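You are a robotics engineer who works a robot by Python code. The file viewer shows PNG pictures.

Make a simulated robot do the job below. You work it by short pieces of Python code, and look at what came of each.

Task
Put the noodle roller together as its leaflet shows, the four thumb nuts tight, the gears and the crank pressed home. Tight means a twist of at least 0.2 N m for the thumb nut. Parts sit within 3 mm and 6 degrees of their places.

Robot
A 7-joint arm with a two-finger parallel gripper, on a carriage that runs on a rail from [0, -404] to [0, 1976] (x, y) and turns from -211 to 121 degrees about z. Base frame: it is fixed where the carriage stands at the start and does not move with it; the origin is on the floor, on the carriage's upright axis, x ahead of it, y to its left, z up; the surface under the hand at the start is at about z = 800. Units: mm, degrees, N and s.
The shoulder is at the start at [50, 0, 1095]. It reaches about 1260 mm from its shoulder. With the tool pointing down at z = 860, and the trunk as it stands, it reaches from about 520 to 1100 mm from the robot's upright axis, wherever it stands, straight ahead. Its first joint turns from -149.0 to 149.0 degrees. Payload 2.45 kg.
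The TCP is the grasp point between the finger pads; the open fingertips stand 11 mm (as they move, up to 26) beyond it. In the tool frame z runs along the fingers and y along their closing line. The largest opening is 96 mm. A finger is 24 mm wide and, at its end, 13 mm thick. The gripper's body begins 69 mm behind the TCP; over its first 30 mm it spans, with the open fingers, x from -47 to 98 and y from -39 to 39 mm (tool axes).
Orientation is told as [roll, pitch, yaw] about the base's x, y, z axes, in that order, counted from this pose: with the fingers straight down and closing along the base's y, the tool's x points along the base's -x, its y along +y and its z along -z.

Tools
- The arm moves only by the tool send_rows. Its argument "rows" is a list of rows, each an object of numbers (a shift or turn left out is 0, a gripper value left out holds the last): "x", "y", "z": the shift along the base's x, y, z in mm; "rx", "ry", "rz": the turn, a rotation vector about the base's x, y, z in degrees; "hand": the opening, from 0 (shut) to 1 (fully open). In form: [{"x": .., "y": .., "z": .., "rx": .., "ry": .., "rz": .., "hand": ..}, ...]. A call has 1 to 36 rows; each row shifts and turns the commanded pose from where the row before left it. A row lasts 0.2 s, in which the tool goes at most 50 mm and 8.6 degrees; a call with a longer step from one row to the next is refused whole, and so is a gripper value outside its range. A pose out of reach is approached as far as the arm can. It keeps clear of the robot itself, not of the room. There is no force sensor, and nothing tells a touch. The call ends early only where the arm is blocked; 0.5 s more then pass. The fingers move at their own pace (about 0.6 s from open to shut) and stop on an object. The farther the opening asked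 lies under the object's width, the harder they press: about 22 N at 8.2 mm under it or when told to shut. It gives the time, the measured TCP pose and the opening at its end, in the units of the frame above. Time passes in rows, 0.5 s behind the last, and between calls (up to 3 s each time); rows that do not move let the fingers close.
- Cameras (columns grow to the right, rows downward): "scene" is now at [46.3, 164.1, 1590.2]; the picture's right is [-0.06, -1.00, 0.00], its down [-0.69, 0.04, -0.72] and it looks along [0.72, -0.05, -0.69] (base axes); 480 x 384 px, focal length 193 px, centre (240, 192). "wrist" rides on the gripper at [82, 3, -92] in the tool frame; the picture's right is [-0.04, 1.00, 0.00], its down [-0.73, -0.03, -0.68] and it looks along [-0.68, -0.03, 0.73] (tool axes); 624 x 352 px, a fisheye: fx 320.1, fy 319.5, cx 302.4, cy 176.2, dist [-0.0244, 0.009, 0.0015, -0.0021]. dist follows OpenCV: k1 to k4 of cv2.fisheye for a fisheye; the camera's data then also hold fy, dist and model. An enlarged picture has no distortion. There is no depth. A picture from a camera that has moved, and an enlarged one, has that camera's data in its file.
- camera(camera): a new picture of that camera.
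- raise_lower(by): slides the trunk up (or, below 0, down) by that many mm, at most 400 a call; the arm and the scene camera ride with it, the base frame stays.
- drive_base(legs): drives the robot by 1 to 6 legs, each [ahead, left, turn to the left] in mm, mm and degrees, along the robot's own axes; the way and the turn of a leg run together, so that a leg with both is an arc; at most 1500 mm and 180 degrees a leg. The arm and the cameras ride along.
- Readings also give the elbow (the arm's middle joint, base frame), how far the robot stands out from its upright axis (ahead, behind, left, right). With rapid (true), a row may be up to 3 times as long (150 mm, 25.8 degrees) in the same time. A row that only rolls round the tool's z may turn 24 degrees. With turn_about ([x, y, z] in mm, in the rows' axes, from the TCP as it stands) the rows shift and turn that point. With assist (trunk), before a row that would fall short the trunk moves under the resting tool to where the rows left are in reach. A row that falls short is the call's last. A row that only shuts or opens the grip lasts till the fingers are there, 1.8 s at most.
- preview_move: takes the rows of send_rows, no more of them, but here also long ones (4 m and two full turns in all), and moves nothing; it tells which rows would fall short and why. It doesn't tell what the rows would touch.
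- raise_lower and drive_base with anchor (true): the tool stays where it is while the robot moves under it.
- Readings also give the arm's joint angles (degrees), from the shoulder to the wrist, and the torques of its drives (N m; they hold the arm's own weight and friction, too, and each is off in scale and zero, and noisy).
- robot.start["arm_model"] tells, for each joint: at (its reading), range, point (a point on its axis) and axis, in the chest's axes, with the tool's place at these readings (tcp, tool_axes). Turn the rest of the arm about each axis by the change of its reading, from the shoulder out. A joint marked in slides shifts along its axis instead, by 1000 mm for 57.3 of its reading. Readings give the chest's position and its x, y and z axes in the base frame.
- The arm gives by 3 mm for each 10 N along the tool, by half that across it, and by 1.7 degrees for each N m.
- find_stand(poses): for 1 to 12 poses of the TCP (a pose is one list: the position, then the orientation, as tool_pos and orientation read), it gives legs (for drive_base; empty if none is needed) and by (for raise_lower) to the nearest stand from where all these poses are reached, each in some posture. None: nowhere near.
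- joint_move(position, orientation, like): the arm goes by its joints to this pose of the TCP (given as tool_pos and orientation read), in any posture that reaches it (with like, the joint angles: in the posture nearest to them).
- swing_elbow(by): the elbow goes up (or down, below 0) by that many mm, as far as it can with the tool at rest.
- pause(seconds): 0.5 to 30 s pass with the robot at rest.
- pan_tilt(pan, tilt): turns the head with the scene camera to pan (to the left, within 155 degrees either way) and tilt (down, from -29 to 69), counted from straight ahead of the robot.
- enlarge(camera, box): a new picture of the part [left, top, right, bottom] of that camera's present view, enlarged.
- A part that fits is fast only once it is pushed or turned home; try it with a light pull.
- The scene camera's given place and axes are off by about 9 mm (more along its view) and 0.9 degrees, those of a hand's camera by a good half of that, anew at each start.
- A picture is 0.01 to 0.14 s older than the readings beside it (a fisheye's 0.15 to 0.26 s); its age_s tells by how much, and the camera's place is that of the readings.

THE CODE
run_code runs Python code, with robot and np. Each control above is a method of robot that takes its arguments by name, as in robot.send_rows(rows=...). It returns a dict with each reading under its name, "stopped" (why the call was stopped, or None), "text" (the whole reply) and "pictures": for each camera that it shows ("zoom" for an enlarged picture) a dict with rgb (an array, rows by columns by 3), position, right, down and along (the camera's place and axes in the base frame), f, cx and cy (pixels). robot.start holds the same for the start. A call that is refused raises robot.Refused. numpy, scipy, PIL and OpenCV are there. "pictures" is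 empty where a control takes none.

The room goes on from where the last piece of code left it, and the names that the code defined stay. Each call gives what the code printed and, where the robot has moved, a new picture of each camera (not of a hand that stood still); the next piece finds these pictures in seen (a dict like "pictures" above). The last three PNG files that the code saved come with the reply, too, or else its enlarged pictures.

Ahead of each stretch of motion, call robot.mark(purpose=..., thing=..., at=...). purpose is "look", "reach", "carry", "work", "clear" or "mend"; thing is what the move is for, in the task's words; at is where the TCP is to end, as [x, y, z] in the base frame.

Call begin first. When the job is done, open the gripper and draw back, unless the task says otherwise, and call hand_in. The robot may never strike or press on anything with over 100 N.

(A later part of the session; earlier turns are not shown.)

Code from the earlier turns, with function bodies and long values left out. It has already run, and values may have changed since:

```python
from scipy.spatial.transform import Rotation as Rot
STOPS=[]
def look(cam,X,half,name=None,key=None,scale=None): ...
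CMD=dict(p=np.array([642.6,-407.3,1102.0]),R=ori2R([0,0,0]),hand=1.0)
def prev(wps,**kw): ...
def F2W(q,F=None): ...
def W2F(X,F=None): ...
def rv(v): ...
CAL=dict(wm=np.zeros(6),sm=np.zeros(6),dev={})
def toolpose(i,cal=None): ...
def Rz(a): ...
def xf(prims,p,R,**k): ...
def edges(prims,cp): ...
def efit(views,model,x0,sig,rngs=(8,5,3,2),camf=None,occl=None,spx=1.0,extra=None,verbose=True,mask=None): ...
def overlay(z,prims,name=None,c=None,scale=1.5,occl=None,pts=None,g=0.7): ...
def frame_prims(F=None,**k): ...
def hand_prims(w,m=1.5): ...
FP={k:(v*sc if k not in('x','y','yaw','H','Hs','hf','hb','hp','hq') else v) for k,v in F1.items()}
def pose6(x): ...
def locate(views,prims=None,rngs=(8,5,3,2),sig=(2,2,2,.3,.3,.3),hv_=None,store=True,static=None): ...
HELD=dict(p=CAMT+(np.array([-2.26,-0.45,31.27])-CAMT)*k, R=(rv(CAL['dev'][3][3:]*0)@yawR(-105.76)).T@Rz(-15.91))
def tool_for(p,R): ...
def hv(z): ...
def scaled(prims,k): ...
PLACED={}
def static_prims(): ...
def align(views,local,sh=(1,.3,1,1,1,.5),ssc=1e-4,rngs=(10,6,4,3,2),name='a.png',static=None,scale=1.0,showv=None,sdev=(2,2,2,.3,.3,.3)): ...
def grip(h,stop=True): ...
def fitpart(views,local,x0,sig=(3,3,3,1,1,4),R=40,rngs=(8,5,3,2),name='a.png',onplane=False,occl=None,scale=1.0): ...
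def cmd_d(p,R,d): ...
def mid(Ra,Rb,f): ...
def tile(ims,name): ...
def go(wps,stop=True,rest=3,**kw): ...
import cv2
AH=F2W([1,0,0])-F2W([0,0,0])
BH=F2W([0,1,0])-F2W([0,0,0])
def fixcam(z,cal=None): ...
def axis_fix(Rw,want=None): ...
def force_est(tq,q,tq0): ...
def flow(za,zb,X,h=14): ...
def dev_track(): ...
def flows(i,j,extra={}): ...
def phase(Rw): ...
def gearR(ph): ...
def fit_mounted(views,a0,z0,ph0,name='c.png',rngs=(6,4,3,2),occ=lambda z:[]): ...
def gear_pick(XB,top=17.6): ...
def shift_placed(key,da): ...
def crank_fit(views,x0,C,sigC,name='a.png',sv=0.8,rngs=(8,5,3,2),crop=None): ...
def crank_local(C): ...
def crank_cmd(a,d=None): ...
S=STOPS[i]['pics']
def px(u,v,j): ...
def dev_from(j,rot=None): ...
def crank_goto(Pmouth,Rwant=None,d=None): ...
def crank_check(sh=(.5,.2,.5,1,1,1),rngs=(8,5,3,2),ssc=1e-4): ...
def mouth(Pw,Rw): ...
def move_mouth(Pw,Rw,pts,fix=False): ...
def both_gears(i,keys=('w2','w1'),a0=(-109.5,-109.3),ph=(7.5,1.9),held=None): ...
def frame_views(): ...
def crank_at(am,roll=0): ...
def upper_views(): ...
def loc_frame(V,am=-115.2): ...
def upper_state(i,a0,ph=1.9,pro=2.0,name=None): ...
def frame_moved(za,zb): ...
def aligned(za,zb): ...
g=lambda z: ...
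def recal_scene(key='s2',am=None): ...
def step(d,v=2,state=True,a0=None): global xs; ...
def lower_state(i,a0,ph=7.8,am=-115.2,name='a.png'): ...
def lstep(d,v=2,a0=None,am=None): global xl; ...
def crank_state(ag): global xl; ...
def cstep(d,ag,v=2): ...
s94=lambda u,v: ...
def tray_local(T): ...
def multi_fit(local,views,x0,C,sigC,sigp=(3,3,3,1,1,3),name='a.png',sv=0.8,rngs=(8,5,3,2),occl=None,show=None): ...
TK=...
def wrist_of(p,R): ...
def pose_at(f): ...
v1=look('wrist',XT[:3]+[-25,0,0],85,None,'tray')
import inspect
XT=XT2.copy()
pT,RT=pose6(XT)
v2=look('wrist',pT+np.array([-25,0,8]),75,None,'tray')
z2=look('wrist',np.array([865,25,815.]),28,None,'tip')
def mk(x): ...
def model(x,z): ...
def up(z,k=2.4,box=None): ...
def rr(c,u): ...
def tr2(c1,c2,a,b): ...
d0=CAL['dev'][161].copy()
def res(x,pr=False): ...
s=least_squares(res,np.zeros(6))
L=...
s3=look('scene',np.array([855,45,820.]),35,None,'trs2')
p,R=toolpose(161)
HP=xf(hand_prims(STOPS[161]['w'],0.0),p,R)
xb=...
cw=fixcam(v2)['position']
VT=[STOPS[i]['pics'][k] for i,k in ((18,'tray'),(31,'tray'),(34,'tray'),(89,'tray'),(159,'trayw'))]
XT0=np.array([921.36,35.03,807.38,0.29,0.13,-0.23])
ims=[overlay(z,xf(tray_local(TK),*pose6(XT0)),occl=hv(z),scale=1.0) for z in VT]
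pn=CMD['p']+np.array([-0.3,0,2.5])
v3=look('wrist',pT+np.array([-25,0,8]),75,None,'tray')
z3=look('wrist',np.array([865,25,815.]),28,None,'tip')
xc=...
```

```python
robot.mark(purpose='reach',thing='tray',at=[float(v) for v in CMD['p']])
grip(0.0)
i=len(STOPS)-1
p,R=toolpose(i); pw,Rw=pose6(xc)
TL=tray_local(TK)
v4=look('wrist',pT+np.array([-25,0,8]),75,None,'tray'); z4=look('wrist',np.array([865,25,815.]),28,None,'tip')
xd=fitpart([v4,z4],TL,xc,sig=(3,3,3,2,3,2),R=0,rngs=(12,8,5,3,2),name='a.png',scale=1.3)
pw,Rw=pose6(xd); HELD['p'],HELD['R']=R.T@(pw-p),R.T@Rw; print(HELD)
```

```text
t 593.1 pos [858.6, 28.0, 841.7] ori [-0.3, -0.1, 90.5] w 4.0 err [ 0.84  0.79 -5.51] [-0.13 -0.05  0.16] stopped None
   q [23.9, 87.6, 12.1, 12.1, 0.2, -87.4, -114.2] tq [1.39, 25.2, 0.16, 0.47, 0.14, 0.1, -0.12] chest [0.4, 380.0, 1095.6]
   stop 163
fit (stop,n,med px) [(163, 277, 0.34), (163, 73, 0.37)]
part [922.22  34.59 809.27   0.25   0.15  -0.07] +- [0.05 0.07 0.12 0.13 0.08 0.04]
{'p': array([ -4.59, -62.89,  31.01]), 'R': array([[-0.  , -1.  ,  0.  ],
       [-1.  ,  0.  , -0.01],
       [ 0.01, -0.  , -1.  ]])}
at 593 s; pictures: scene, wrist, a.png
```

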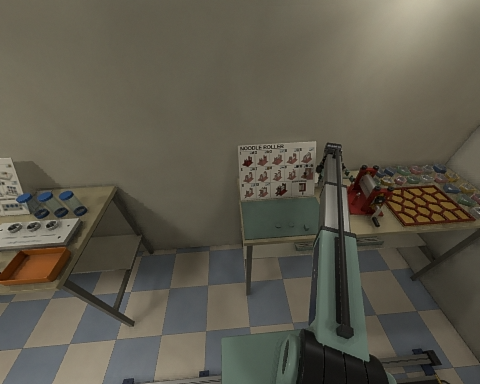

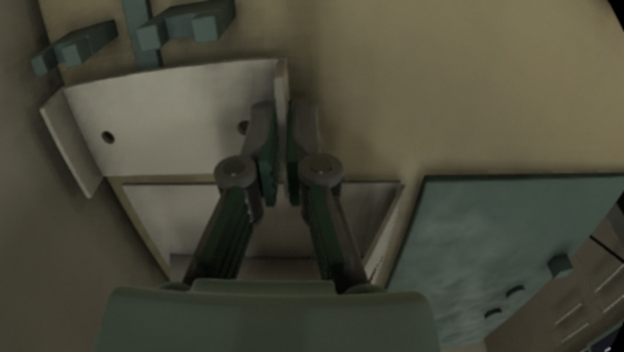

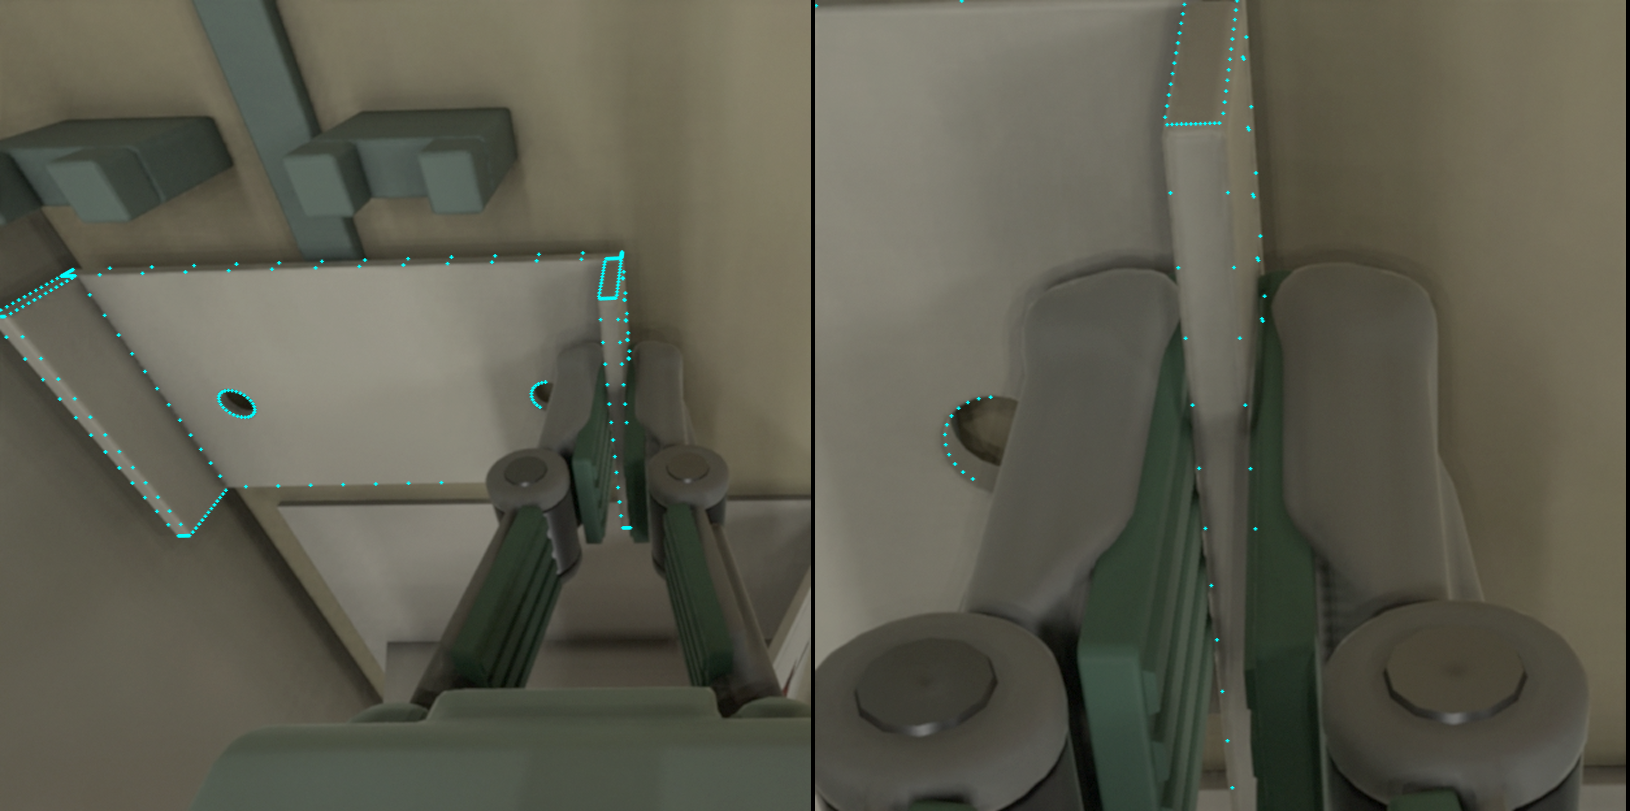

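```python
print(FP)
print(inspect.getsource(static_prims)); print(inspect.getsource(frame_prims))
S=static_prims()
def ext(q):
    X=edges([dict(q,use=True)],dict(position=np.array([0,0,3000.])))[0] if False else None
for q in S:
    print({k:(np.round(W2F(v),1).tolist() if k in('c','a','b','p','p0','p1') and np.size(v)==3 else (np.round(v,1).tolist() if k!='R' and isinstance(v,(np.ndarray,float,np.floating,list)) else v)) for k,v in q.items() if k!='R'})
```

```text
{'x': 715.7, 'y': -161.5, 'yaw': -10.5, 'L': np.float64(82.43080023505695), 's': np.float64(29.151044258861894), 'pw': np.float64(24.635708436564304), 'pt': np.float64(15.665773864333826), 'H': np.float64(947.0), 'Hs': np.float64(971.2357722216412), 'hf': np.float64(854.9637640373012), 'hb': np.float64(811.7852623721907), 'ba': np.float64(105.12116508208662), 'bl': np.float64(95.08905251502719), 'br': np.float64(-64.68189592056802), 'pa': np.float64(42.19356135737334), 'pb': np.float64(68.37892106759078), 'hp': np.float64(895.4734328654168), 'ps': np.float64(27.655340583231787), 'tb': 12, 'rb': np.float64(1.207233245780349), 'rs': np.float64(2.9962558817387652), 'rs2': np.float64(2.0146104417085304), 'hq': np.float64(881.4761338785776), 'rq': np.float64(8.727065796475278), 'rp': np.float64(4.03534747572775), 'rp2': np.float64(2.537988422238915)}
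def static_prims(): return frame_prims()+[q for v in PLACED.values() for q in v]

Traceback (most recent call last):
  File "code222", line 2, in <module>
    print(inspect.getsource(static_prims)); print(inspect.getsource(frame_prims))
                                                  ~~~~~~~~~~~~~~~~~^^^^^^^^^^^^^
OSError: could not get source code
at 593 s; pictures: none, as the robot has not moved
```

```python
S=static_prims()
print(S[0].keys(), set(tuple(q.keys()) for q in S))
print(list(PLACED.keys()))
def show_q(q):
    o={}
    for k,v in q.items():
        if k=='R': continue
        if isinstance(v,np.ndarray) and v.size==3 and v[2]>700: o[k]=np.round(W2F(v),1).tolist()
        elif isinstance(v,(np.ndarray,float,np.floating)): o[k]=np.round(v,1).tolist()
        else: o[k]=v
    return o
for q in S:
    o=show_q(q); c=[v for v in o.values() if isinstance(v,list) and len(v)==3 and v[2]>700]
    if any(v[1]>-5 for v in c): print(o)
print(F2W([0,68.38,885]))
```

```text
dict_keys(['t', 'c', 'h', 'R', 'rb', 'use', 'solid', 'skip']) {('t', 'c', 'r', 'hl', 'R', 'use', 'solid', 'caps', 'side'), ('t', 'c', 'h', 'R', 'rb', 'use', 'solid', 'skip'), ('t', 'c', 'r', 'R', 'use', 'solid'), ('t', 'c', 'd', 'R', 'use', 'solid', 'n')}
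['lowN', 'lowF', 'roll1', 'midN', 'midF', 'roll2', 'topF', 'topN', 'bushF', 'bushN', 'barF', 'barN', 'nutNL', 'nutNR', 'nutFL', 'nutFR', 'gearL', 'gearU']
{'t': 'box', 'c': [0.0, 15.2, 805.8], 'h': [105.1, 79.9, 6.0], 'rb': 1.2, 'use': True, 'solid': True, 'skip': [(0, 0, -1)]}
{'t': 'box', 'c': [-82.4, 27.7, 879.4], 'h': [7.8, 12.3, 67.6], 'rb': 1.2, 'use': True, 'solid': True, 'skip': [(0, 0, -1)]}
{'t': 'cyl', 'c': [-82.4, 29.2, 958.6], 'r': 3.0, 'hl': 11.6, 'use': True, 'solid': True, 'caps': (0, 0), 'side': True}
{'t': 'ring', 'c': [-82.4, 29.2, 971.2], 'r': 2.0, 'use': True, 'solid': False}
Traceback (most recent call last):
  File "code223", line 13, in <module>
    o=show_q(q); c=[v for v in o.values() if isinstance(v,list) and len(v)==3 and v[2]>700]
                                                                                  ^^^^^^^^
TypeError: '>' not supported between instances of 'tuple' and 'int'
at 593 s; pictures: none, as the robot has not moved
```

```python
for q in S:
    c=W2F(q['c'])
    if c[1]>-5 and q['t'] in('box','cyl'): print(q['t'],np.round(c,1),np.round(q['h'],1) if q['t']=='box' else (round(float(q['r']),1),round(float(q['hl']),1),np.round(Rz(FP['yaw']).T@q['R'][:,2],1)),q['use'])
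print(F2W([0,68.38,885]))
print([ (i,np.round(CAL['dev'][i],1),np.round(STOPS[i]['pos']-STOPS[i]['cmd'],1)) for i in (100,110,120,150,158,159,160,162) if i in CAL['dev']])
```

```text
box [  0.   15.2 805.8] [105.1  79.9   6. ] True
box [-82.4  27.7 879.4] [ 7.8 12.3 67.6] True
cyl [-82.4  29.2 958.6] (3.0, 11.6, array([0., 0., 1.])) True
box [-82.4   0.  833.4] [ 7.8 15.3 21.6] True
cyl [-42.2  68.4 846.6] (8.7, 34.8, array([0., 0., 1.])) True
cyl [-42.2  68.4 888. ] (4.0, 6.5, array([0., 0., 1.])) True
box [ 82.4  27.7 879.4] [ 7.8 12.3 67.6] True
cyl [ 82.4  29.2 958.6] (3.0, 11.6, array([0., 0., 1.])) True
box [ 82.4  -0.  833.4] [ 7.8 15.3 21.6] True
cyl [ 42.2  68.4 846.6] (8.7, 34.8, array([0., 0., 1.])) True
cyl [ 42.2  68.4 888. ] (4.0, 6.5, array([0., 0., 1.])) True
box [-82.4  10.6 863.7] [11.9  3.8  8.7] True
box [-92.8  17.3 863.7] [1.5 3.9 8.7] True
box [-72.1  17.3 863.7] [1.5 3.9 8.7] True
box [-82.4   0.  861.2] [11.9  7.8  6.2] False
box [ 82.4  10.6 863.7] [11.9  3.8  8.7] True
box [ 72.1  17.3 863.7] [1.5 3.9 8.7] True
box [ 92.8  17.3 863.7] [1.5 3.9 8.7] True
box [ 82.4  -0.  861.2] [11.9  7.8  6.2] False
cyl [ -2.    0.  871.7] (20.1, 68.4, array([1., 0., 0.])) False
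cyl [ 80.3   0.  871.7] (6.0, 13.8, array([1., 0., 0.])) False
cyl [-101.2    0.   871.7] (6.0, 30.8, array([1., 0., 0.])) False
box [-82.4  10.6 893.4] [11.9  3.8 21. ] True
box [-92.8  17.3 893.4] [ 1.5  3.9 21. ] True
box [-72.1  17.3 893.4] [ 1.5  3.9 21. ] True
box [-82.4   0.  893.4] [11.9  7.8 14.5] False
box [ 82.4  10.6 893.4] [11.9  3.8 21. ] True
box [ 72.1  17.3 893.4] [ 1.5  3.9 21. ] True
box [ 92.8  17.3 893.4] [ 1.5  3.9 21. ] True
box [ 82.4  -0.  893.4] [11.9  7.8 14.5] False
cyl [ -0.8   0.  913.6] (20.1, 68.4, array([1., 0., 0.])) False
cyl [ 81.5   0.  913.6] (6.0, 13.8, array([1., 0., 0.])) False
cyl [-90.2  -0.  913.6] (6.0, 21.0, array([1., 0., 0.])) False
box [ 82.2   9.9 923.4] [11.9  3.8  8.8] True
box [ 71.9  16.6 923.3] [1.5 3.9 8.8] True
box [ 92.6  16.6 923.4] [1.5 3.9 8.8] True
box [ 82.3  -0.7 926.6] [11.9  7.8  5.5] False
cyl [ 82.2  -0.7 937.3] (4.0, 5.2, array([-0.,  0.,  1.])) True
box [-82.3  11.2 922.7] [11.9  3.8  8.8] True
box [-92.7  17.9 922.7] [1.5 3.9 8.8] True
box [-72.   17.9 922.8] [1.5 3.9 8.8] True
box [-82.3   0.6 926. ] [11.9  7.8  5.5] False
cyl [-82.4   0.6 936.7] (4.0, 5.2, array([-0., -0.,  1.])) True
cyl [ 82.3  -0.8 939.2] (10.5, 6.4, array([0., 0., 1.])) True
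cyl [-82.3   0.6 938.8] (10.6, 6.4, array([0., 0., 1.])) True
box [ 82.1   0.6 952.2] [11.  40.2  5.7] True
box [-83.    0.1 952. ] [11.  40.2  5.7] True
cyl [-82.4  29.2 968.3] (13.0, 5.9, array([0., 0., 1.])) False
cyl [ 82.4  29.2 968.3] (13.0, 5.9, array([0., 0., 1.])) False
cyl [-106.     0.4  871.5] (19.7, 5.2, array([-1.,  0.,  0.])) False
box [-106.     1.9  891.6] [1.  0.7 5.1] False
box [-106.     8.1  890.2] [1.  0.7 5.1] False
box [-106.    13.5  886.9] [1.  0.7 5.1] False
box [-106.    17.6  882.1] [1.  0.7 5.1] False
box [-106.    20.   876.3] [1.  0.7 5.1] False
box [-106.    20.5  870. ] [1.  0.7 5.1] False
box [-106.    19.1  863.8] [1.  0.7 5.1] False
box [-106.    15.8  858.4] [1.  0.7 5.1] False
box [-106.    11.   854.3] [1.  0.7 5.1] False
box [-106.     5.2  851.9] [1.  0.7 5.1] False
box [-106.    -1.1  851.4] [1.  0.7 5.1] False
box [-106.    -4.4  891.1] [1.  0.7 5.1] False
cyl [-104.7    0.4  913.6] (19.7, 5.2, array([-1.,  0.,  0.])) False
box [-104.7    0.9  933.8] [1.  0.7 5.1] False
box [-104.7    7.1  932.7] [1.  0.7 5.1] False
box [-104.7   12.6  929.7] [1.  0.7 5.1] False
box [-104.7   17.   925.1] [1.  0.7 5.1] False
box [-104.7   19.7  919.4] [1.  0.7 5.1] False
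box [-104.7   20.6  913.1] [1.  0.7 5.1] False
box [-104.7   19.5  906.9] [1.  0.7 5.1] False
box [-104.7   16.5  901.4] [1.  0.7 5.1] False
box [-104.7   11.9  897. ] [1.  0.7 5.1] False
box [-104.7    6.2  894.3] [1.  0.7 5.1] False
box [-104.7   -0.1  893.4] [1.  0.7 5.1] False
[728.16 -94.27 885.  ]
[(100, array([ 0.8, -3.3, -8.1, -0.3, -0.1, -0.4]), array([ 1.2, -4.8, -6.6])), (110, array([-11.7,   3.5, -11.7,  -0.4,  -0.9,  -0.1]), array([-7.1,  1.1, -4.6])), (120, array([ 3.8,  1.2, -7.9, -0.3, -0.2, -0.1]), array([ 2.6, -0.8, -6.9])), (150, array([-13.3,   7.7, -11.9,   0. ,  -0.1,  -0.9]), array([-1.9,  2.8, -4.5])), (158, array([ -7.3,   6.8, -12.6,  -0.1,  -0.6,  -0.1]), array([ 3.8,  2.3, -6.1])), (159, array([ -6.4,   6.6, -12.6,  -0.2,  -0.7,  -0.1]), array([ 4.7,  2.1, -6.1])), (160, array([ 0.1,  2.1, -8.1, -0.2,  0.3, -0.5]), array([-0.5,  1.6, -6.3])), (162, array([ 1.5,  2.8, -7.1, -0.1,  0.1, -0.4]), array([ 0.8,  0.8, -5.4]))]
at 593 s; pictures: none, as the robot has not moved
```

```python
tgt=F2W([0,68.38,885]); 
Rtg=Rz(FP['yaw']); pt_,Rt_=tool_for(tgt,Rtg); print(pt_)
robot.mark(purpose='carry',thing='tray',at=[float(pt_[0]+5),float(pt_[1]-5),float(pt_[2]+8)])
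p0=CMD['p'].copy()
go([(p0+np.array([0,0,8]),CMD['R'],None,6),(p0+np.array([-2,-1,45]),CMD['R'],None,16)]); dev_track()
i=len(STOPS)-1; p,R=toolpose(i); H0=dict(HELD)
pw,Rw=p+R@HELD['p'],R@HELD['R']
v5=look('wrist',pw+np.array([-25,0,8]),75,None,'tray'); z5=look('wrist',pw+np.array([-57,-9,6.]),28,None,'tip')
x0=np.r_[pw,Rot.from_matrix(Rw).as_euler('xyz',degrees=True)]; print(x0)
xe=fitpart([v5,z5],TL,x0,sig=(3,3,3,2,3,2),R=0,rngs=(16,12,8,5,3,2),name='a.png',scale=1.3)
```

```text
[665.34 -87.24 915.67]
t 595.0 pos [856.6, 28.3, 883.9] ori [-0.2, -0.1, 90.5] w 4.0 err [ 0.84  2.09 -8.31] [-0.13  0.05  0.16] stopped None
   q [24.0, 90.5, 12.0, 12.0, 0.2, -90.3, -114.3] tq [1.36, 26.37, 1.94, 0.38, 0.11, 0.01, 0.08] chest [0.4, 380.0, 1095.6]
   stop 164 cam in tool [ 82.81   3.2  -93.56] [-0.6806, -0.0252, 0.7321]
[920.22  34.89 851.47   0.25   0.15  -0.07]
fit (stop,n,med px) [(164, 268, 0.39), (164, 59, 0.53)]
part [920.1   34.94 851.67   0.46   0.41   0.03] +- [0.06 0.08 0.12 0.14 0.08 0.05]
at 595 s; pictures: scene, wrist, a.png
```

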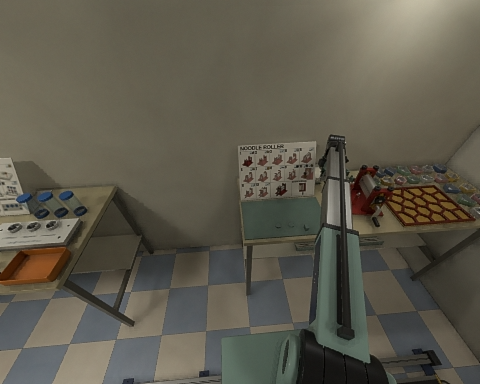

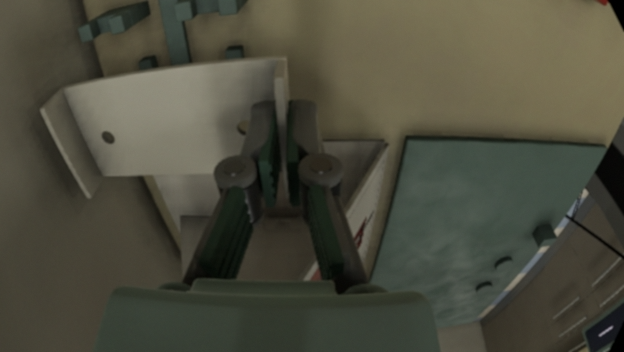

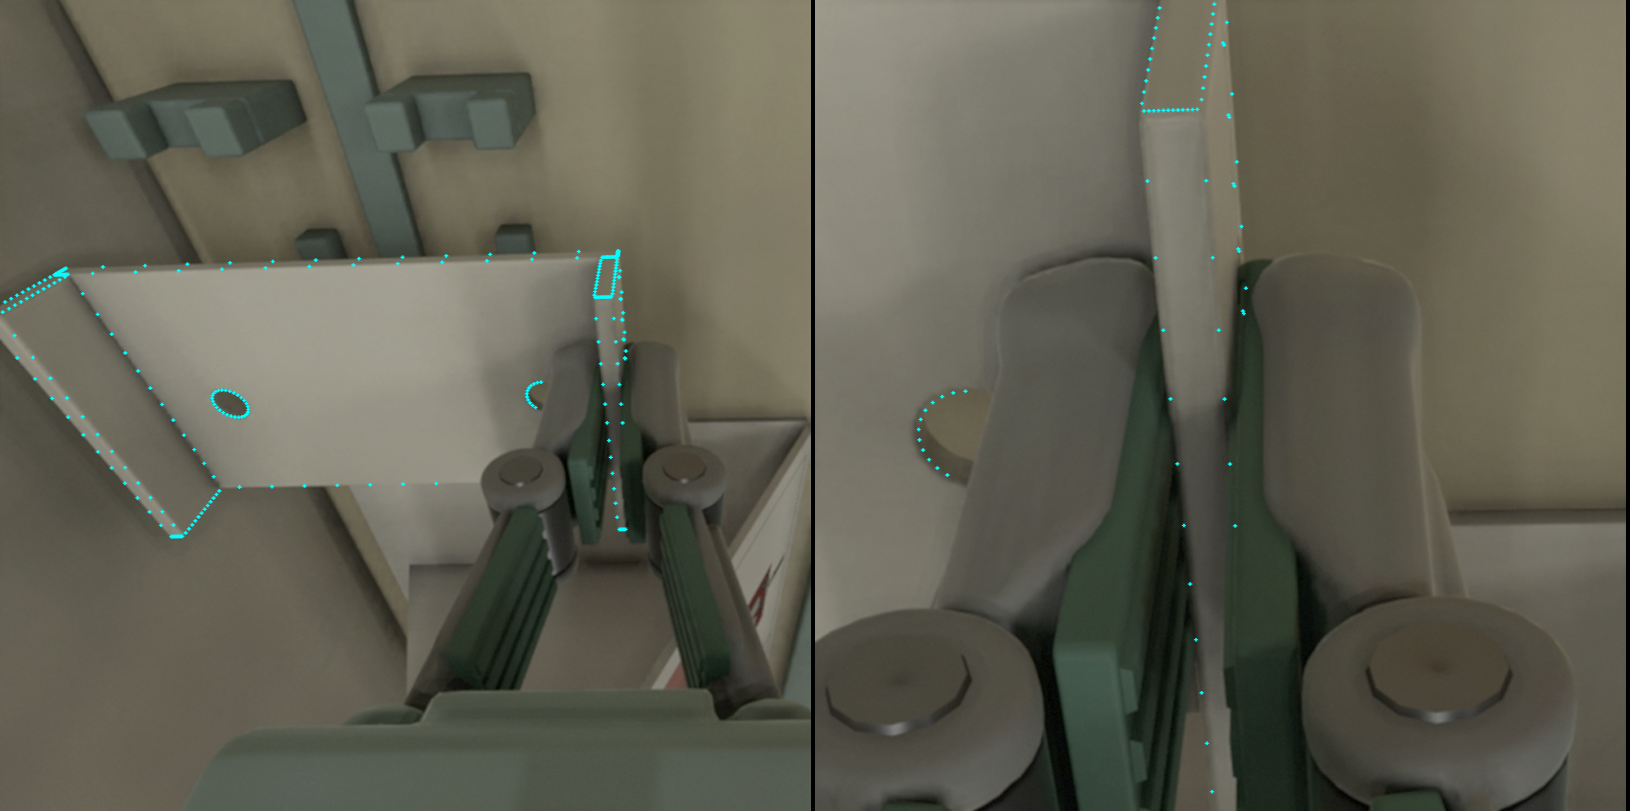

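```python
p,R=toolpose(164); pw,Rw=pose6(xe); HELD['p'],HELD['R']=R.T@(pw-p),R.T@Rw
dF=CAL['dev'][164].copy(); dF[:3]=np.array([1.0,2.8,-8.3])+np.array([-6.3,2.8,0]); dF[5]+=-0.8
pv,Rv=tool_for(F2W([0,116,918]),Rz(FP['yaw'])); pc,Rc=cmd_d(pv,Rv,dF); print(pc,Rot.from_matrix(Rc@CMD['R'].T).as_rotvec(degrees=True))
p0=CMD['p'].copy()
W=[(p0+np.array([-22,-8,36]),mid(CMD['R'],Rc,0.1),None,26),(p0*0.45+pc*0.55+np.array([0,8,0])+np.array([0,0,0.45*(pc[2]-p0[2])]),mid(CMD['R'],Rc,0.6),None,36),(pc+np.array([18,10,1]),Rc,None,26),(pc,Rc,None,10)]
prev(W)
go(W); i=len(STOPS)-1; CAL['dev'][i]=dF.copy()
p,R=toolpose(i); pw,Rw=p+R@HELD['p'],R@HELD['R']
w1=look('wrist',F2W([-20,95,905]),85,None,'tray'); w2=look('wrist',F2W([-20,20,900]),80,None,'fr'); s1=look('scene',F2W([0,60,890]),110,None,'fr')
M=static_prims()+xf(TL,pw,Rw)
tile([overlay(z,M,occl=hv(z),scale=1.3) for z in (w1,w2)],'a.png'); overlay(s1,M,'b.png',occl=hv(s1),scale=2)
```

```text
[679.33 -45.84 956.52] [-0.47 -0.36 -9.73]
11 every row is in reach
t 597.9 pos [680.0, -43.9, 951.4] ori [-0.3, 0.2, 80.8] w 4.0 err [ 0.67  1.94 -5.12] [0.07 0.34 0.19] stopped None
   q [34.3, 95.5, 8.7, 8.7, 0.0, -95.0, -114.8] tq [0.95, 22.22, 5.09, 4.14, 0.07, 0.03, -0.08] chest [0.4, 380.0, 1095.6]
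   stop 165 cam in tool [ 82.27   4.48 -91.54] [-0.6778, -0.0306, 0.7345]
at 598 s; pictures: scene, wrist, a.png, b.png
```

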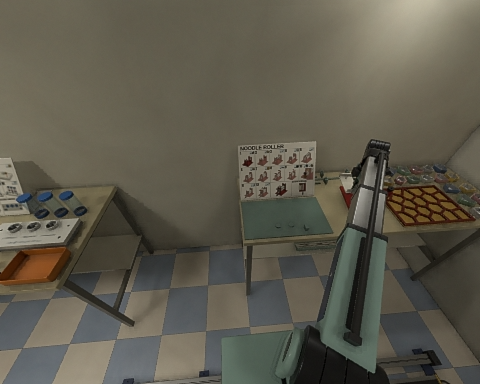

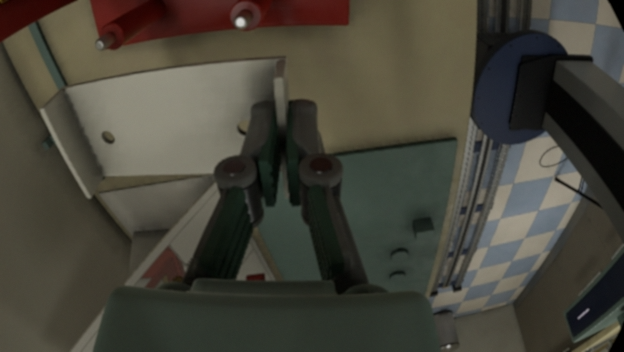

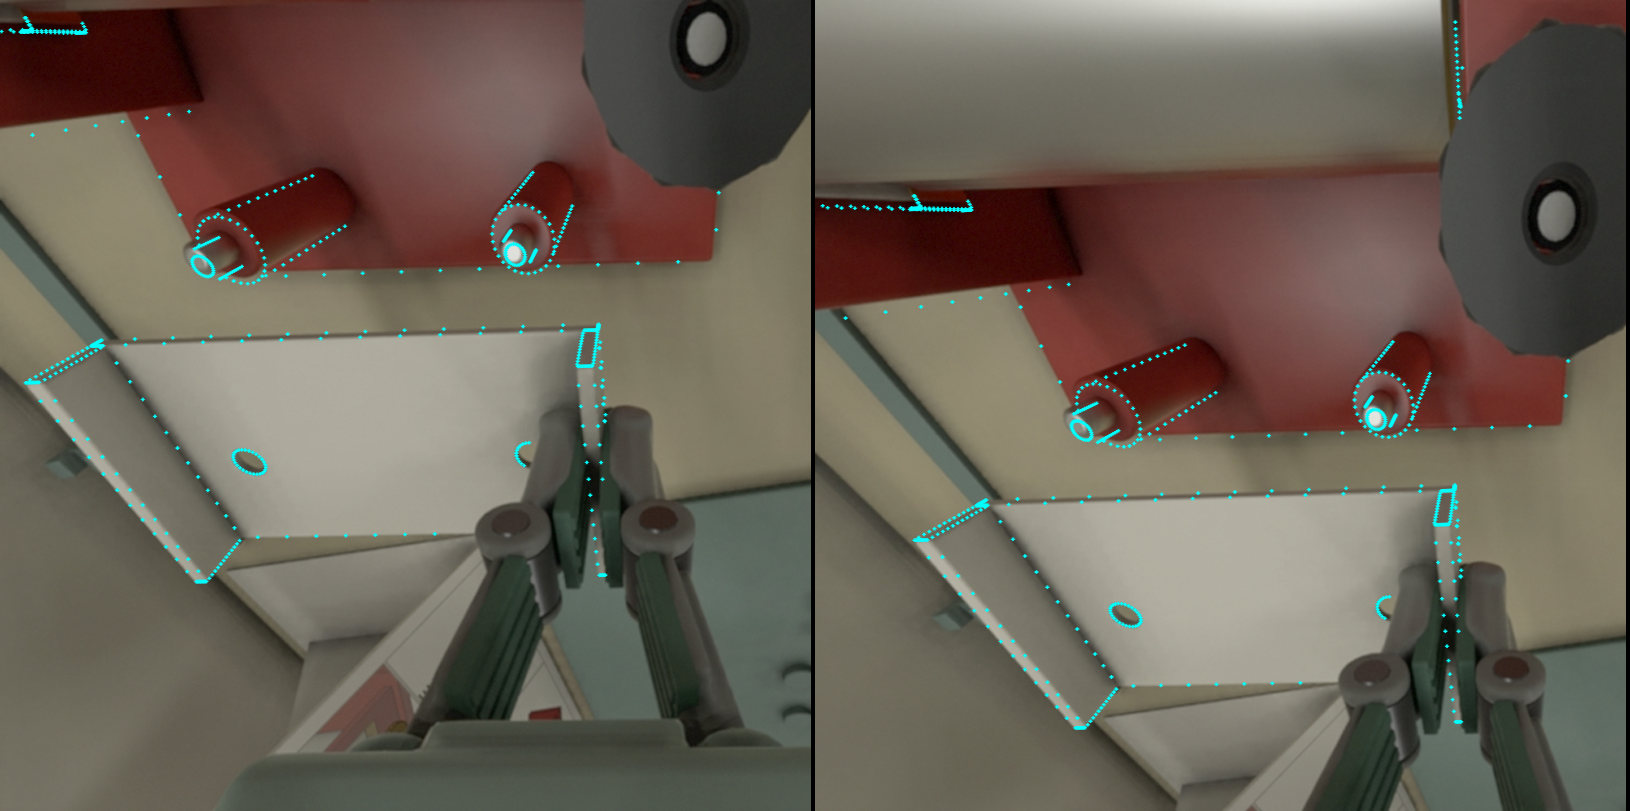

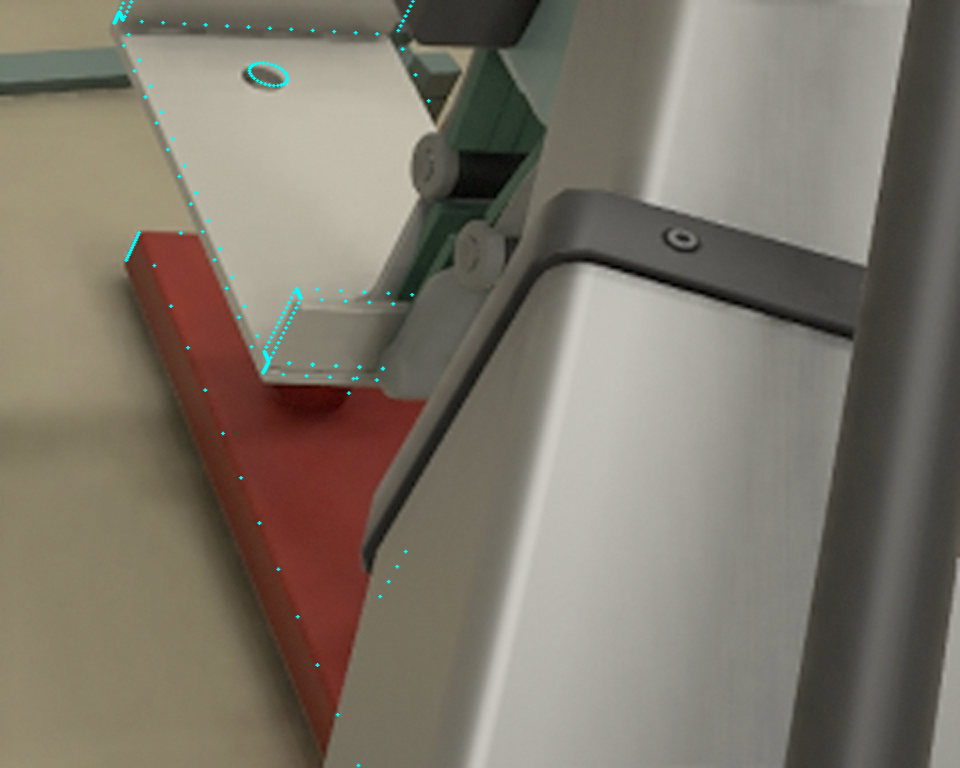

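```python
pa,pb=FP['pa'],FP['pb']
zn=look('wrist',F2W([-pa,pb,880]),26,None,'pn'); zf=look('wrist',F2W([pa,pb,875]),32,None,'pf')
hn=look('wrist',pw+Rw@np.array([-50,-12,3]),28,None,'hn'); hf_=look('wrist',pw+Rw@np.array([48,-4,3]),36,None,'hf')
VV=[w1,w2,zn,zf,hn,hf_]
Pw,Rw,k=align(VV,TL,sh=(1,.5,1,1,1,.5),rngs=(12,8,5,3,2),name=None)
def showall(i,VV,Pw,Rw,names=('a.png','b.png')):
    M=static_prims()+xf(TL,Pw,Rw); ims=[overlay(z,M,occl=hv(z),scale=1.0) for z in VV]
    tile(ims[:3],names[0]); 
    if len(ims)>3: tile(ims[3:],names[1])
showall(165,VV,Pw,Rw)
```

```text
fit (stop,n,med px) [(165, 567, 0.62), (165, 589, 0.63), (165, 115, 0.45), (165, 101, 0.93), (165, 70, 0.42), (165, 141, 0.64)]
dev [-6.58  6.25 -8.67 -0.11 -0.22 -0.65] [0.07 0.06 0.13 0.03 0.05 0.03] 
held d [-0.49 -0.6   1.17  1.08  0.46  0.25] [0.05 0.05 0.11 0.08 0.07 0.03] scale 1.0 0.0001 scn [0. 0. 0.]
in hand [ -5.13 -63.37  31.99] | in frame [ -0.64 117.52 916.82] rot [-0.44 -1.4   0.32]
at 598 s; pictures: a.png, b.png
```

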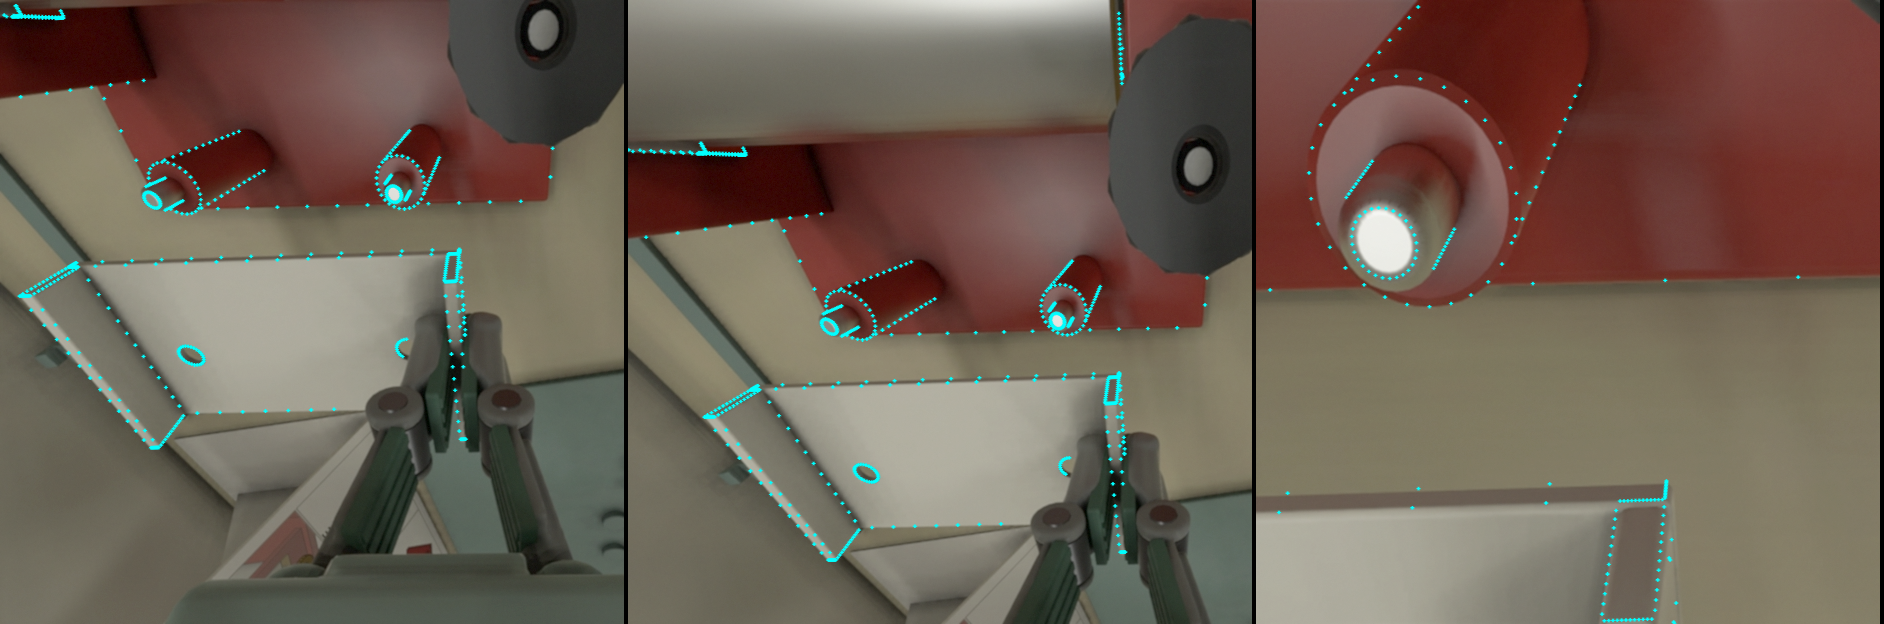

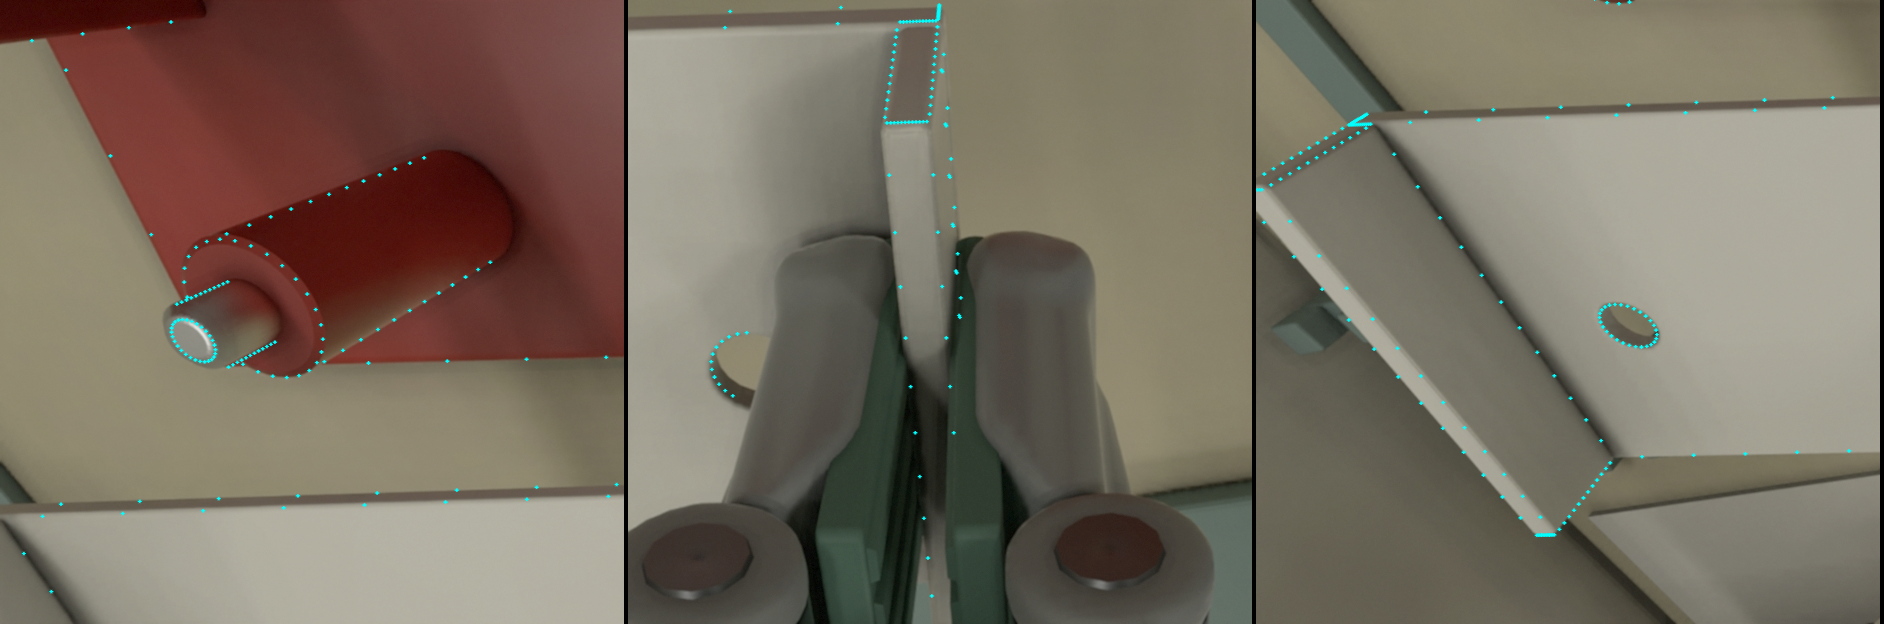

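```python
keys=['L','wl','wr','t','tf','Hf','rh']
def mk2(x):
    T=dict(TK,hx=FP['pa'])
    for k,v in zip(keys,x): T[k]=TK[k]+v
    return T
def tl2(T):
    P=tray_local(T)
    return P
st=[18,31,34,89,160,162,163]
views=[STOPS[i]['pics']['tray'] for i in st]+[z3,z4]+[v5,z5]+[w1,hn,hf_]
D0={i:CAL['dev'][i].copy() for i in st}
Hb=(R.T@(pw-p),R.T@Rw) if False else (H0['p'].copy(),H0['R'].copy())
def model(x,z):
    T=tl2(mk2(x[:7])); i=z['stop']
    if i in st: return xf(T,*pose6(np.r_[XT[:3]+x[7:10],0,0,XT[5]+x[10]]))
    p,R=toolpose(i); return xf(T,p+R@(Hb[0]+x[11:14]),R@rv(x[14:17])@Hb[1])
def camf(x,z):
    i=z['stop']
    if i in st:
        j=17+6*st.index(i); return fixcam(z,dict(CAL,dev={i:D0[i]+x[j:j+6]}))
    return fixcam(z)
x0=np.zeros(17+6*len(st)); x0[3]=-0.8; x0[4]=0.3
sig=np.r_[1,1,1,1,.5,1,.3, 2,2,2,.5, 1.5,1,1.5,1,1,1, np.tile([1.5,1.5,1.5,.15,.15,.2],len(st))]
x,sd=efit(views,model,x0,sig,rngs=(8,5,3,2,2),camf=camf,occl=hv)
TK2=mk2(x[:7]); print({k:round(float(v),2) for k,v in TK2.items()},sd[:7]); print(x[7:11]); print('held',Hb[0]+x[11:14],x[14:17],sd[11:17]); print(x[17:].reshape(-1,6))
ims=[overlay(z,model(x,z),c=camf(x,z),occl=hv(z),scale=1.0) for z in (hn,hf_,w1,v1,z3,v4)]
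tile(ims[:3],'a.png'); tile(ims[3:],'b.png'); xJ=x.copy()
```

```text
fit (stop,n,med px) [(18, 329, 0.35), (31, 225, 0.47), (34, 338, 0.45), (89, 325, 0.42), (160, 332, 0.32), (162, 321, 0.28), (163, 265, 0.3), (162, 99, 0.55), (163, 63, 0.81), (164, 266, 0.32), (164, 61, 0.63), (165, 283, 0.37), (165, 97, 0.71), (165, 141, 0.53)]
{'L': 64.28, 'wl': 29.97, 'wr': 36.14, 't': 3.53, 'tf': 3.84, 'Hf': 20.14, 'hx': 42.19, 'rh': 4.52} [0.05 0.05 0.04 0.08 0.03 0.04 0.02]
[ 0.07 -0.08  0.27 -0.03]
held [ -4.65 -62.71  30.92] [ 0.04 -0.16 -0.  ] [0.09 0.07 0.13 0.07 0.07 0.03]
[[ 0.65 -0.08  1.08 -0.03  0.13 -0.03]
 [ 0.41 -0.24 -0.3  -0.19  0.02  0.05]
 [ 0.02 -0.37  0.84 -0.24 -0.24  0.07]
 [-0.22  0.24  0.92 -0.12 -0.12  0.04]
 [ 0.28  0.27 -0.34 -0.17  0.04  0.02]
 [-0.34  0.04 -1.15 -0.18 -0.09 -0.1 ]
 [-0.83  0.18 -1.2  -0.16 -0.07 -0.1 ]]
at 598 s; pictures: a.png, b.png
```

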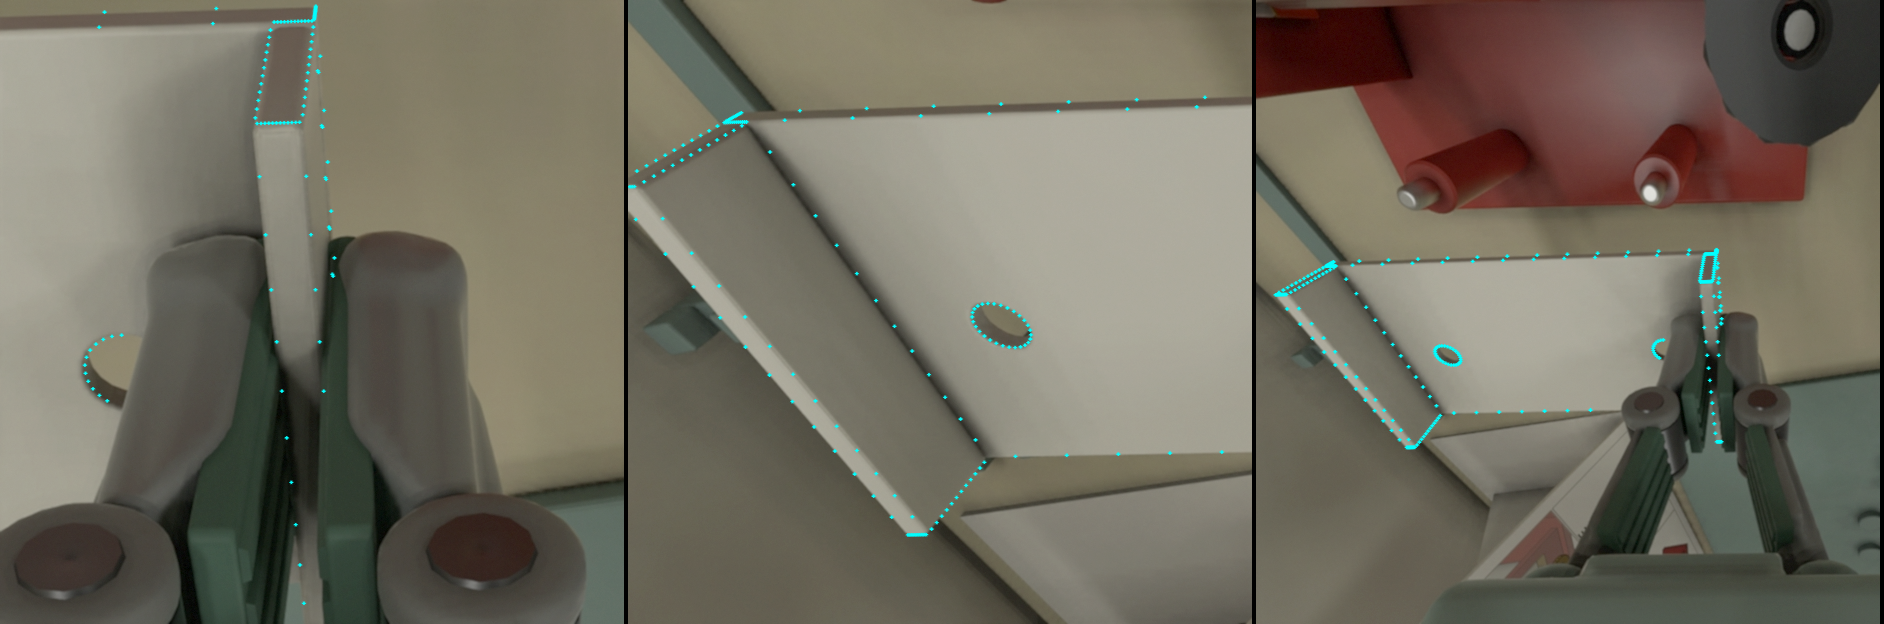

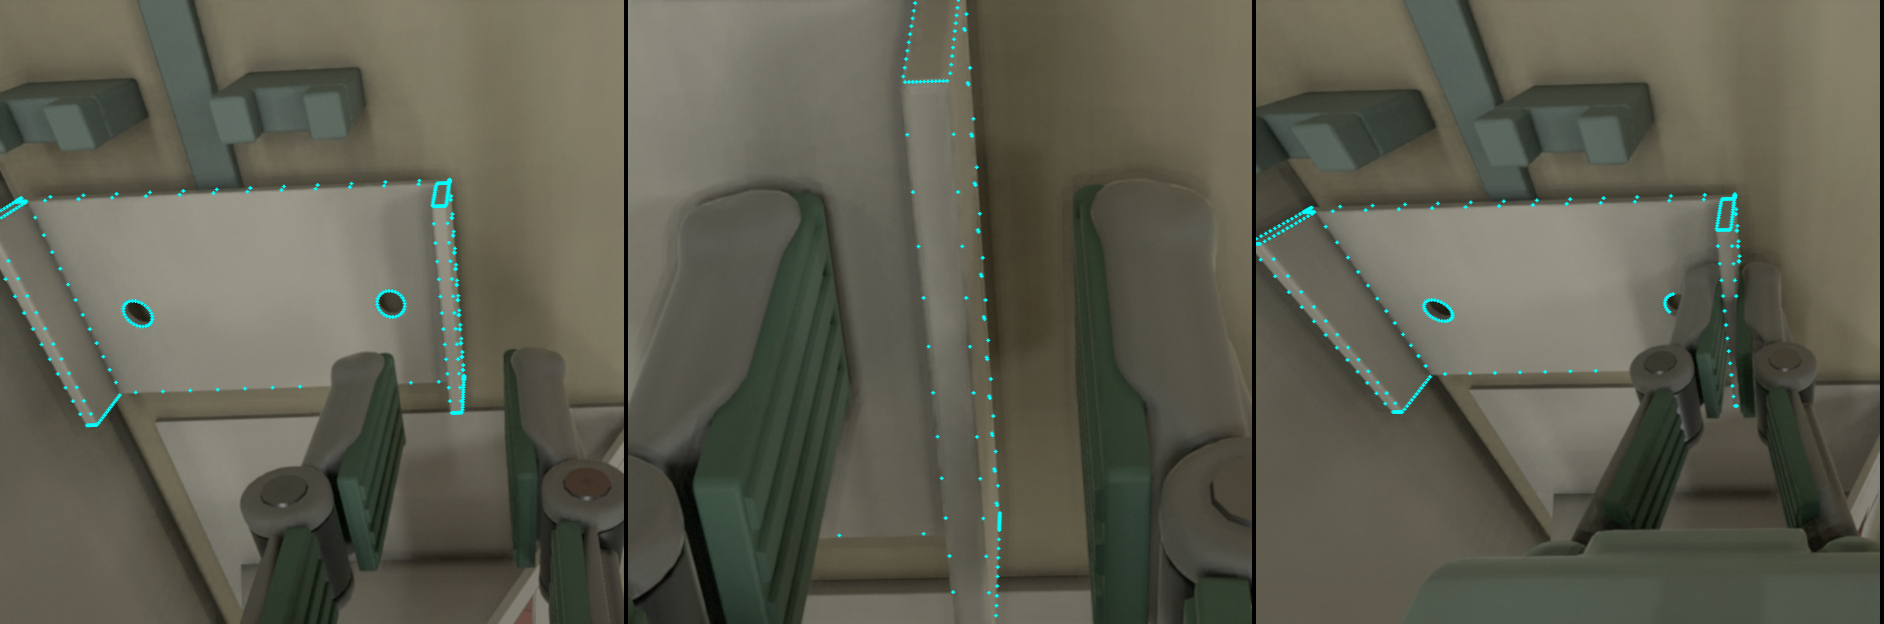

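```python
TL=tray_local(TK2); HELD['p'],HELD['R']=Hb[0]+xJ[11:14],Hb[1]; HELD['R']=rv(xJ[14:17])@Hb[1]; HJ=dict(HELD)
def holes(Pw,Rw): return [W2F(Pw+Rw@np.array([s*TK2['hx'],0,0]))-np.array([s*pa,pb,0]) for s in(-1,1)]
Pw,Rw,k=align(VV,TL,sh=(.02,.02,.02,.02,.02,.02),rngs=(6,4,3,2),name=None); print(holes(Pw,Rw))
dA=CAL['dev'][165].copy(); HA=dict(HELD)
# variants: frame only from the pegs, tray free
pegs=[q for q in frame_prims() if q['t'] in('cyl','ring') and abs(W2F(q['c'])[1]-pb)<1]
d2=locate([zn,zf,w1],pegs,sig=(.7,.7,.7,.1,.1,.3),hv_=hv,store=False)
p,R=toolpose(165,dict(dev={165:d2})); print(holes(p+R@HELD['p'],R@HELD['R']))
HELD.update(HJ); P2,R2,k=align(VV,TL,sh=(1,.5,1,1,1,.5),rngs=(6,4,3,2),name=None); print(holes(P2,R2))
HELD.update(HA); CAL['dev'][165]=dA
for i in (163,164,165):
    im=STOPS[i]['wrist']['rgb'][120:155,90:128].astype(float).mean(2)
    print(i,cv2.phaseCorrelate(STOPS[163]['wrist']['rgb'][120:155,90:128].astype(float).mean(2),im,cv2.createHanningWindow((38,35),cv2.CV_64F)))
```

```text
fit (stop,n,med px) [(165, 581, 0.54), (165, 605, 0.51), (165, 126, 0.52), (165, 106, 0.85), (165, 100, 0.79), (165, 142, 0.54)]
dev [-6.6   6.25 -8.66 -0.12 -0.22 -0.64] [0.07 0.06 0.13 0.03 0.05 0.03] 
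held d [-0.   -0.   -0.    0.01  0.   -0.01] [0.01 0.01 0.02 0.02 0.02 0.01] scale 1.0 0.0001 scn [0. 0. 0.]
in hand [ -4.65 -62.71  30.91] | in frame [ -1.33 117.05 917.9 ] rot [-0.05 -0.62  0.49]
[array([ -1.33,  48.31, 917.44]), array([ -1.34,  49.03, 918.36])]
fit (stop,n,med px) [(165, 75, 1.16), (165, 85, 0.82), (165, 199, 0.46)]
dev 165 [-6.15  6.42 -9.09 -0.   -0.22 -0.63] +- [0.07 0.05 0.13 0.04 0.05 0.03] read [ 0.67  1.94 -5.12]
[array([ -0.93,  48.63, 917.  ]), array([ -0.94,  49.37, 917.88])]
fit (stop,n,med px) [(165, 586, 0.57), (165, 608, 0.56), (165, 125, 0.56), (165, 107, 0.93), (165, 96, 0.78), (165, 142, 0.65)]
dev [-6.6   6.25 -8.65 -0.12 -0.21 -0.64] [0.07 0.06 0.13 0.03 0.05 0.03] 
held d [-0.08 -0.06  0.14  0.14  0.12 -0.  ] [0.05 0.05 0.1  0.07 0.08 0.03] scale 1.0 0.0001 scn [0. 0. 0.]
in hand [ -4.73 -62.76  31.06] | in frame [ -1.28 117.13 917.75] rot [-0.17 -0.75  0.49]
[array([ -1.27,  48.39, 917.21]), array([ -1.28,  49.11, 918.3 ])]
163 ((0.0, 0.0), 1.0)
164 ((0.5682296945736311, -0.10874677743869654), 0.7473420588967463)
165 ((0.731559534544985, -0.05016400698614376), 0.4449967023301242)
at 598 s; pictures: none, as the robot has not moved
```

```python
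Pw=Pw+0.2*AH+0.15*BH
Rt=Rz(FP['yaw'])@rv(np.array([0,-0.3,0]))
Rd=Rt@Rw.T; arm=CMD['R']@HELD['p']
def cmdto(a,b,z): return CMD['p']+(F2W([a,b,z])-Pw)+arm-Rd@arm
Rc=Rd@CMD['R']
W=[(cmdto(0,90,912),Rc,None,16),(cmdto(0,72,906),Rc,None,10),(cmdto(0,pb,904),Rc,None,4)]
prev(W); go(W); dev_track(); i=len(STOPS)-1
def shots():
    i=len(STOPS)-1; p,R=toolpose(i); pw,Rw=p+R@HELD['p'],R@HELD['R']
    return [look('wrist',F2W([-10,60,905]),85,None,'tray'),look('wrist',F2W([-50,20,930]),60,None,'fr'),look('wrist',F2W([70,30,920]),50,None,'fr2'),
            look('wrist',F2W([-90,70,850]),45,None,'fr3'),look('wrist',pw+Rw@np.array([-50,-12,3]),28,None,'hn'),look('wrist',pw+Rw@np.array([48,-4,3]),36,None,'hf')]
VV=shots()
Pw,Rw,k=align(VV,TL,sh=(.02,.02,.02,.02,.02,.02),rngs=(14,10,6,4,3,2),name=None); print(holes(Pw,Rw))
showall(i,VV,Pw,Rw)
s1=look('scene',F2W([0,70,890]),90,None,'fr'); overlay(s1,static_prims()+xf(TL,Pw,Rw),'c.png',occl=hv(s1),scale=2)
```

```text
7 every row is in reach
t 600.0 pos [672.6, -93.4, 937.5] ori [-0.4, 0.2, 80.3] w 4.0 err [ 0.84  0.17 -5.48] [-0.05 -0.07  0.18] stopped None
   q [37.6, 94.3, 9.2, 9.2, 0.0, -93.8, -117.6] tq [1.72, 22.46, 4.97, 3.11, 0.15, 0.12, -0.06] chest [0.4, 380.0, 1095.6]
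   stop 166 cam in tool [ 81.79   5.32 -91.35] [-0.6788, -0.027, 0.7337]
fit (stop,n,med px) [(166, 454, 0.47), (166, 339, 0.46), (166, 340, 0.58), (166, 80, 0.38), (166, 91, 0.83), (166, 146, 0.55)]
dev [-6.67  5.49 -6.66 -0.32  1.06 -0.57] [0.02 0.03 0.08 0.04 0.03 0.02] 
held d [-0.01  0.02  0.01 -0.03 -0.    0.04] [0.01 0.01 0.02 0.02 0.02 0.01] scale 1.0 0.0001 scn [0. 0. 0.]
in hand [ -4.66 -62.69  30.92] | in frame [ -0.82  67.33 904.62] rot [-0.41  0.95  0.03]
[array([ -0.81,  -1.07, 905.32]), array([ -0.82,  -1.02, 903.92])]
at 600 s; pictures: scene, wrist, a.png, b.png, c.png
```

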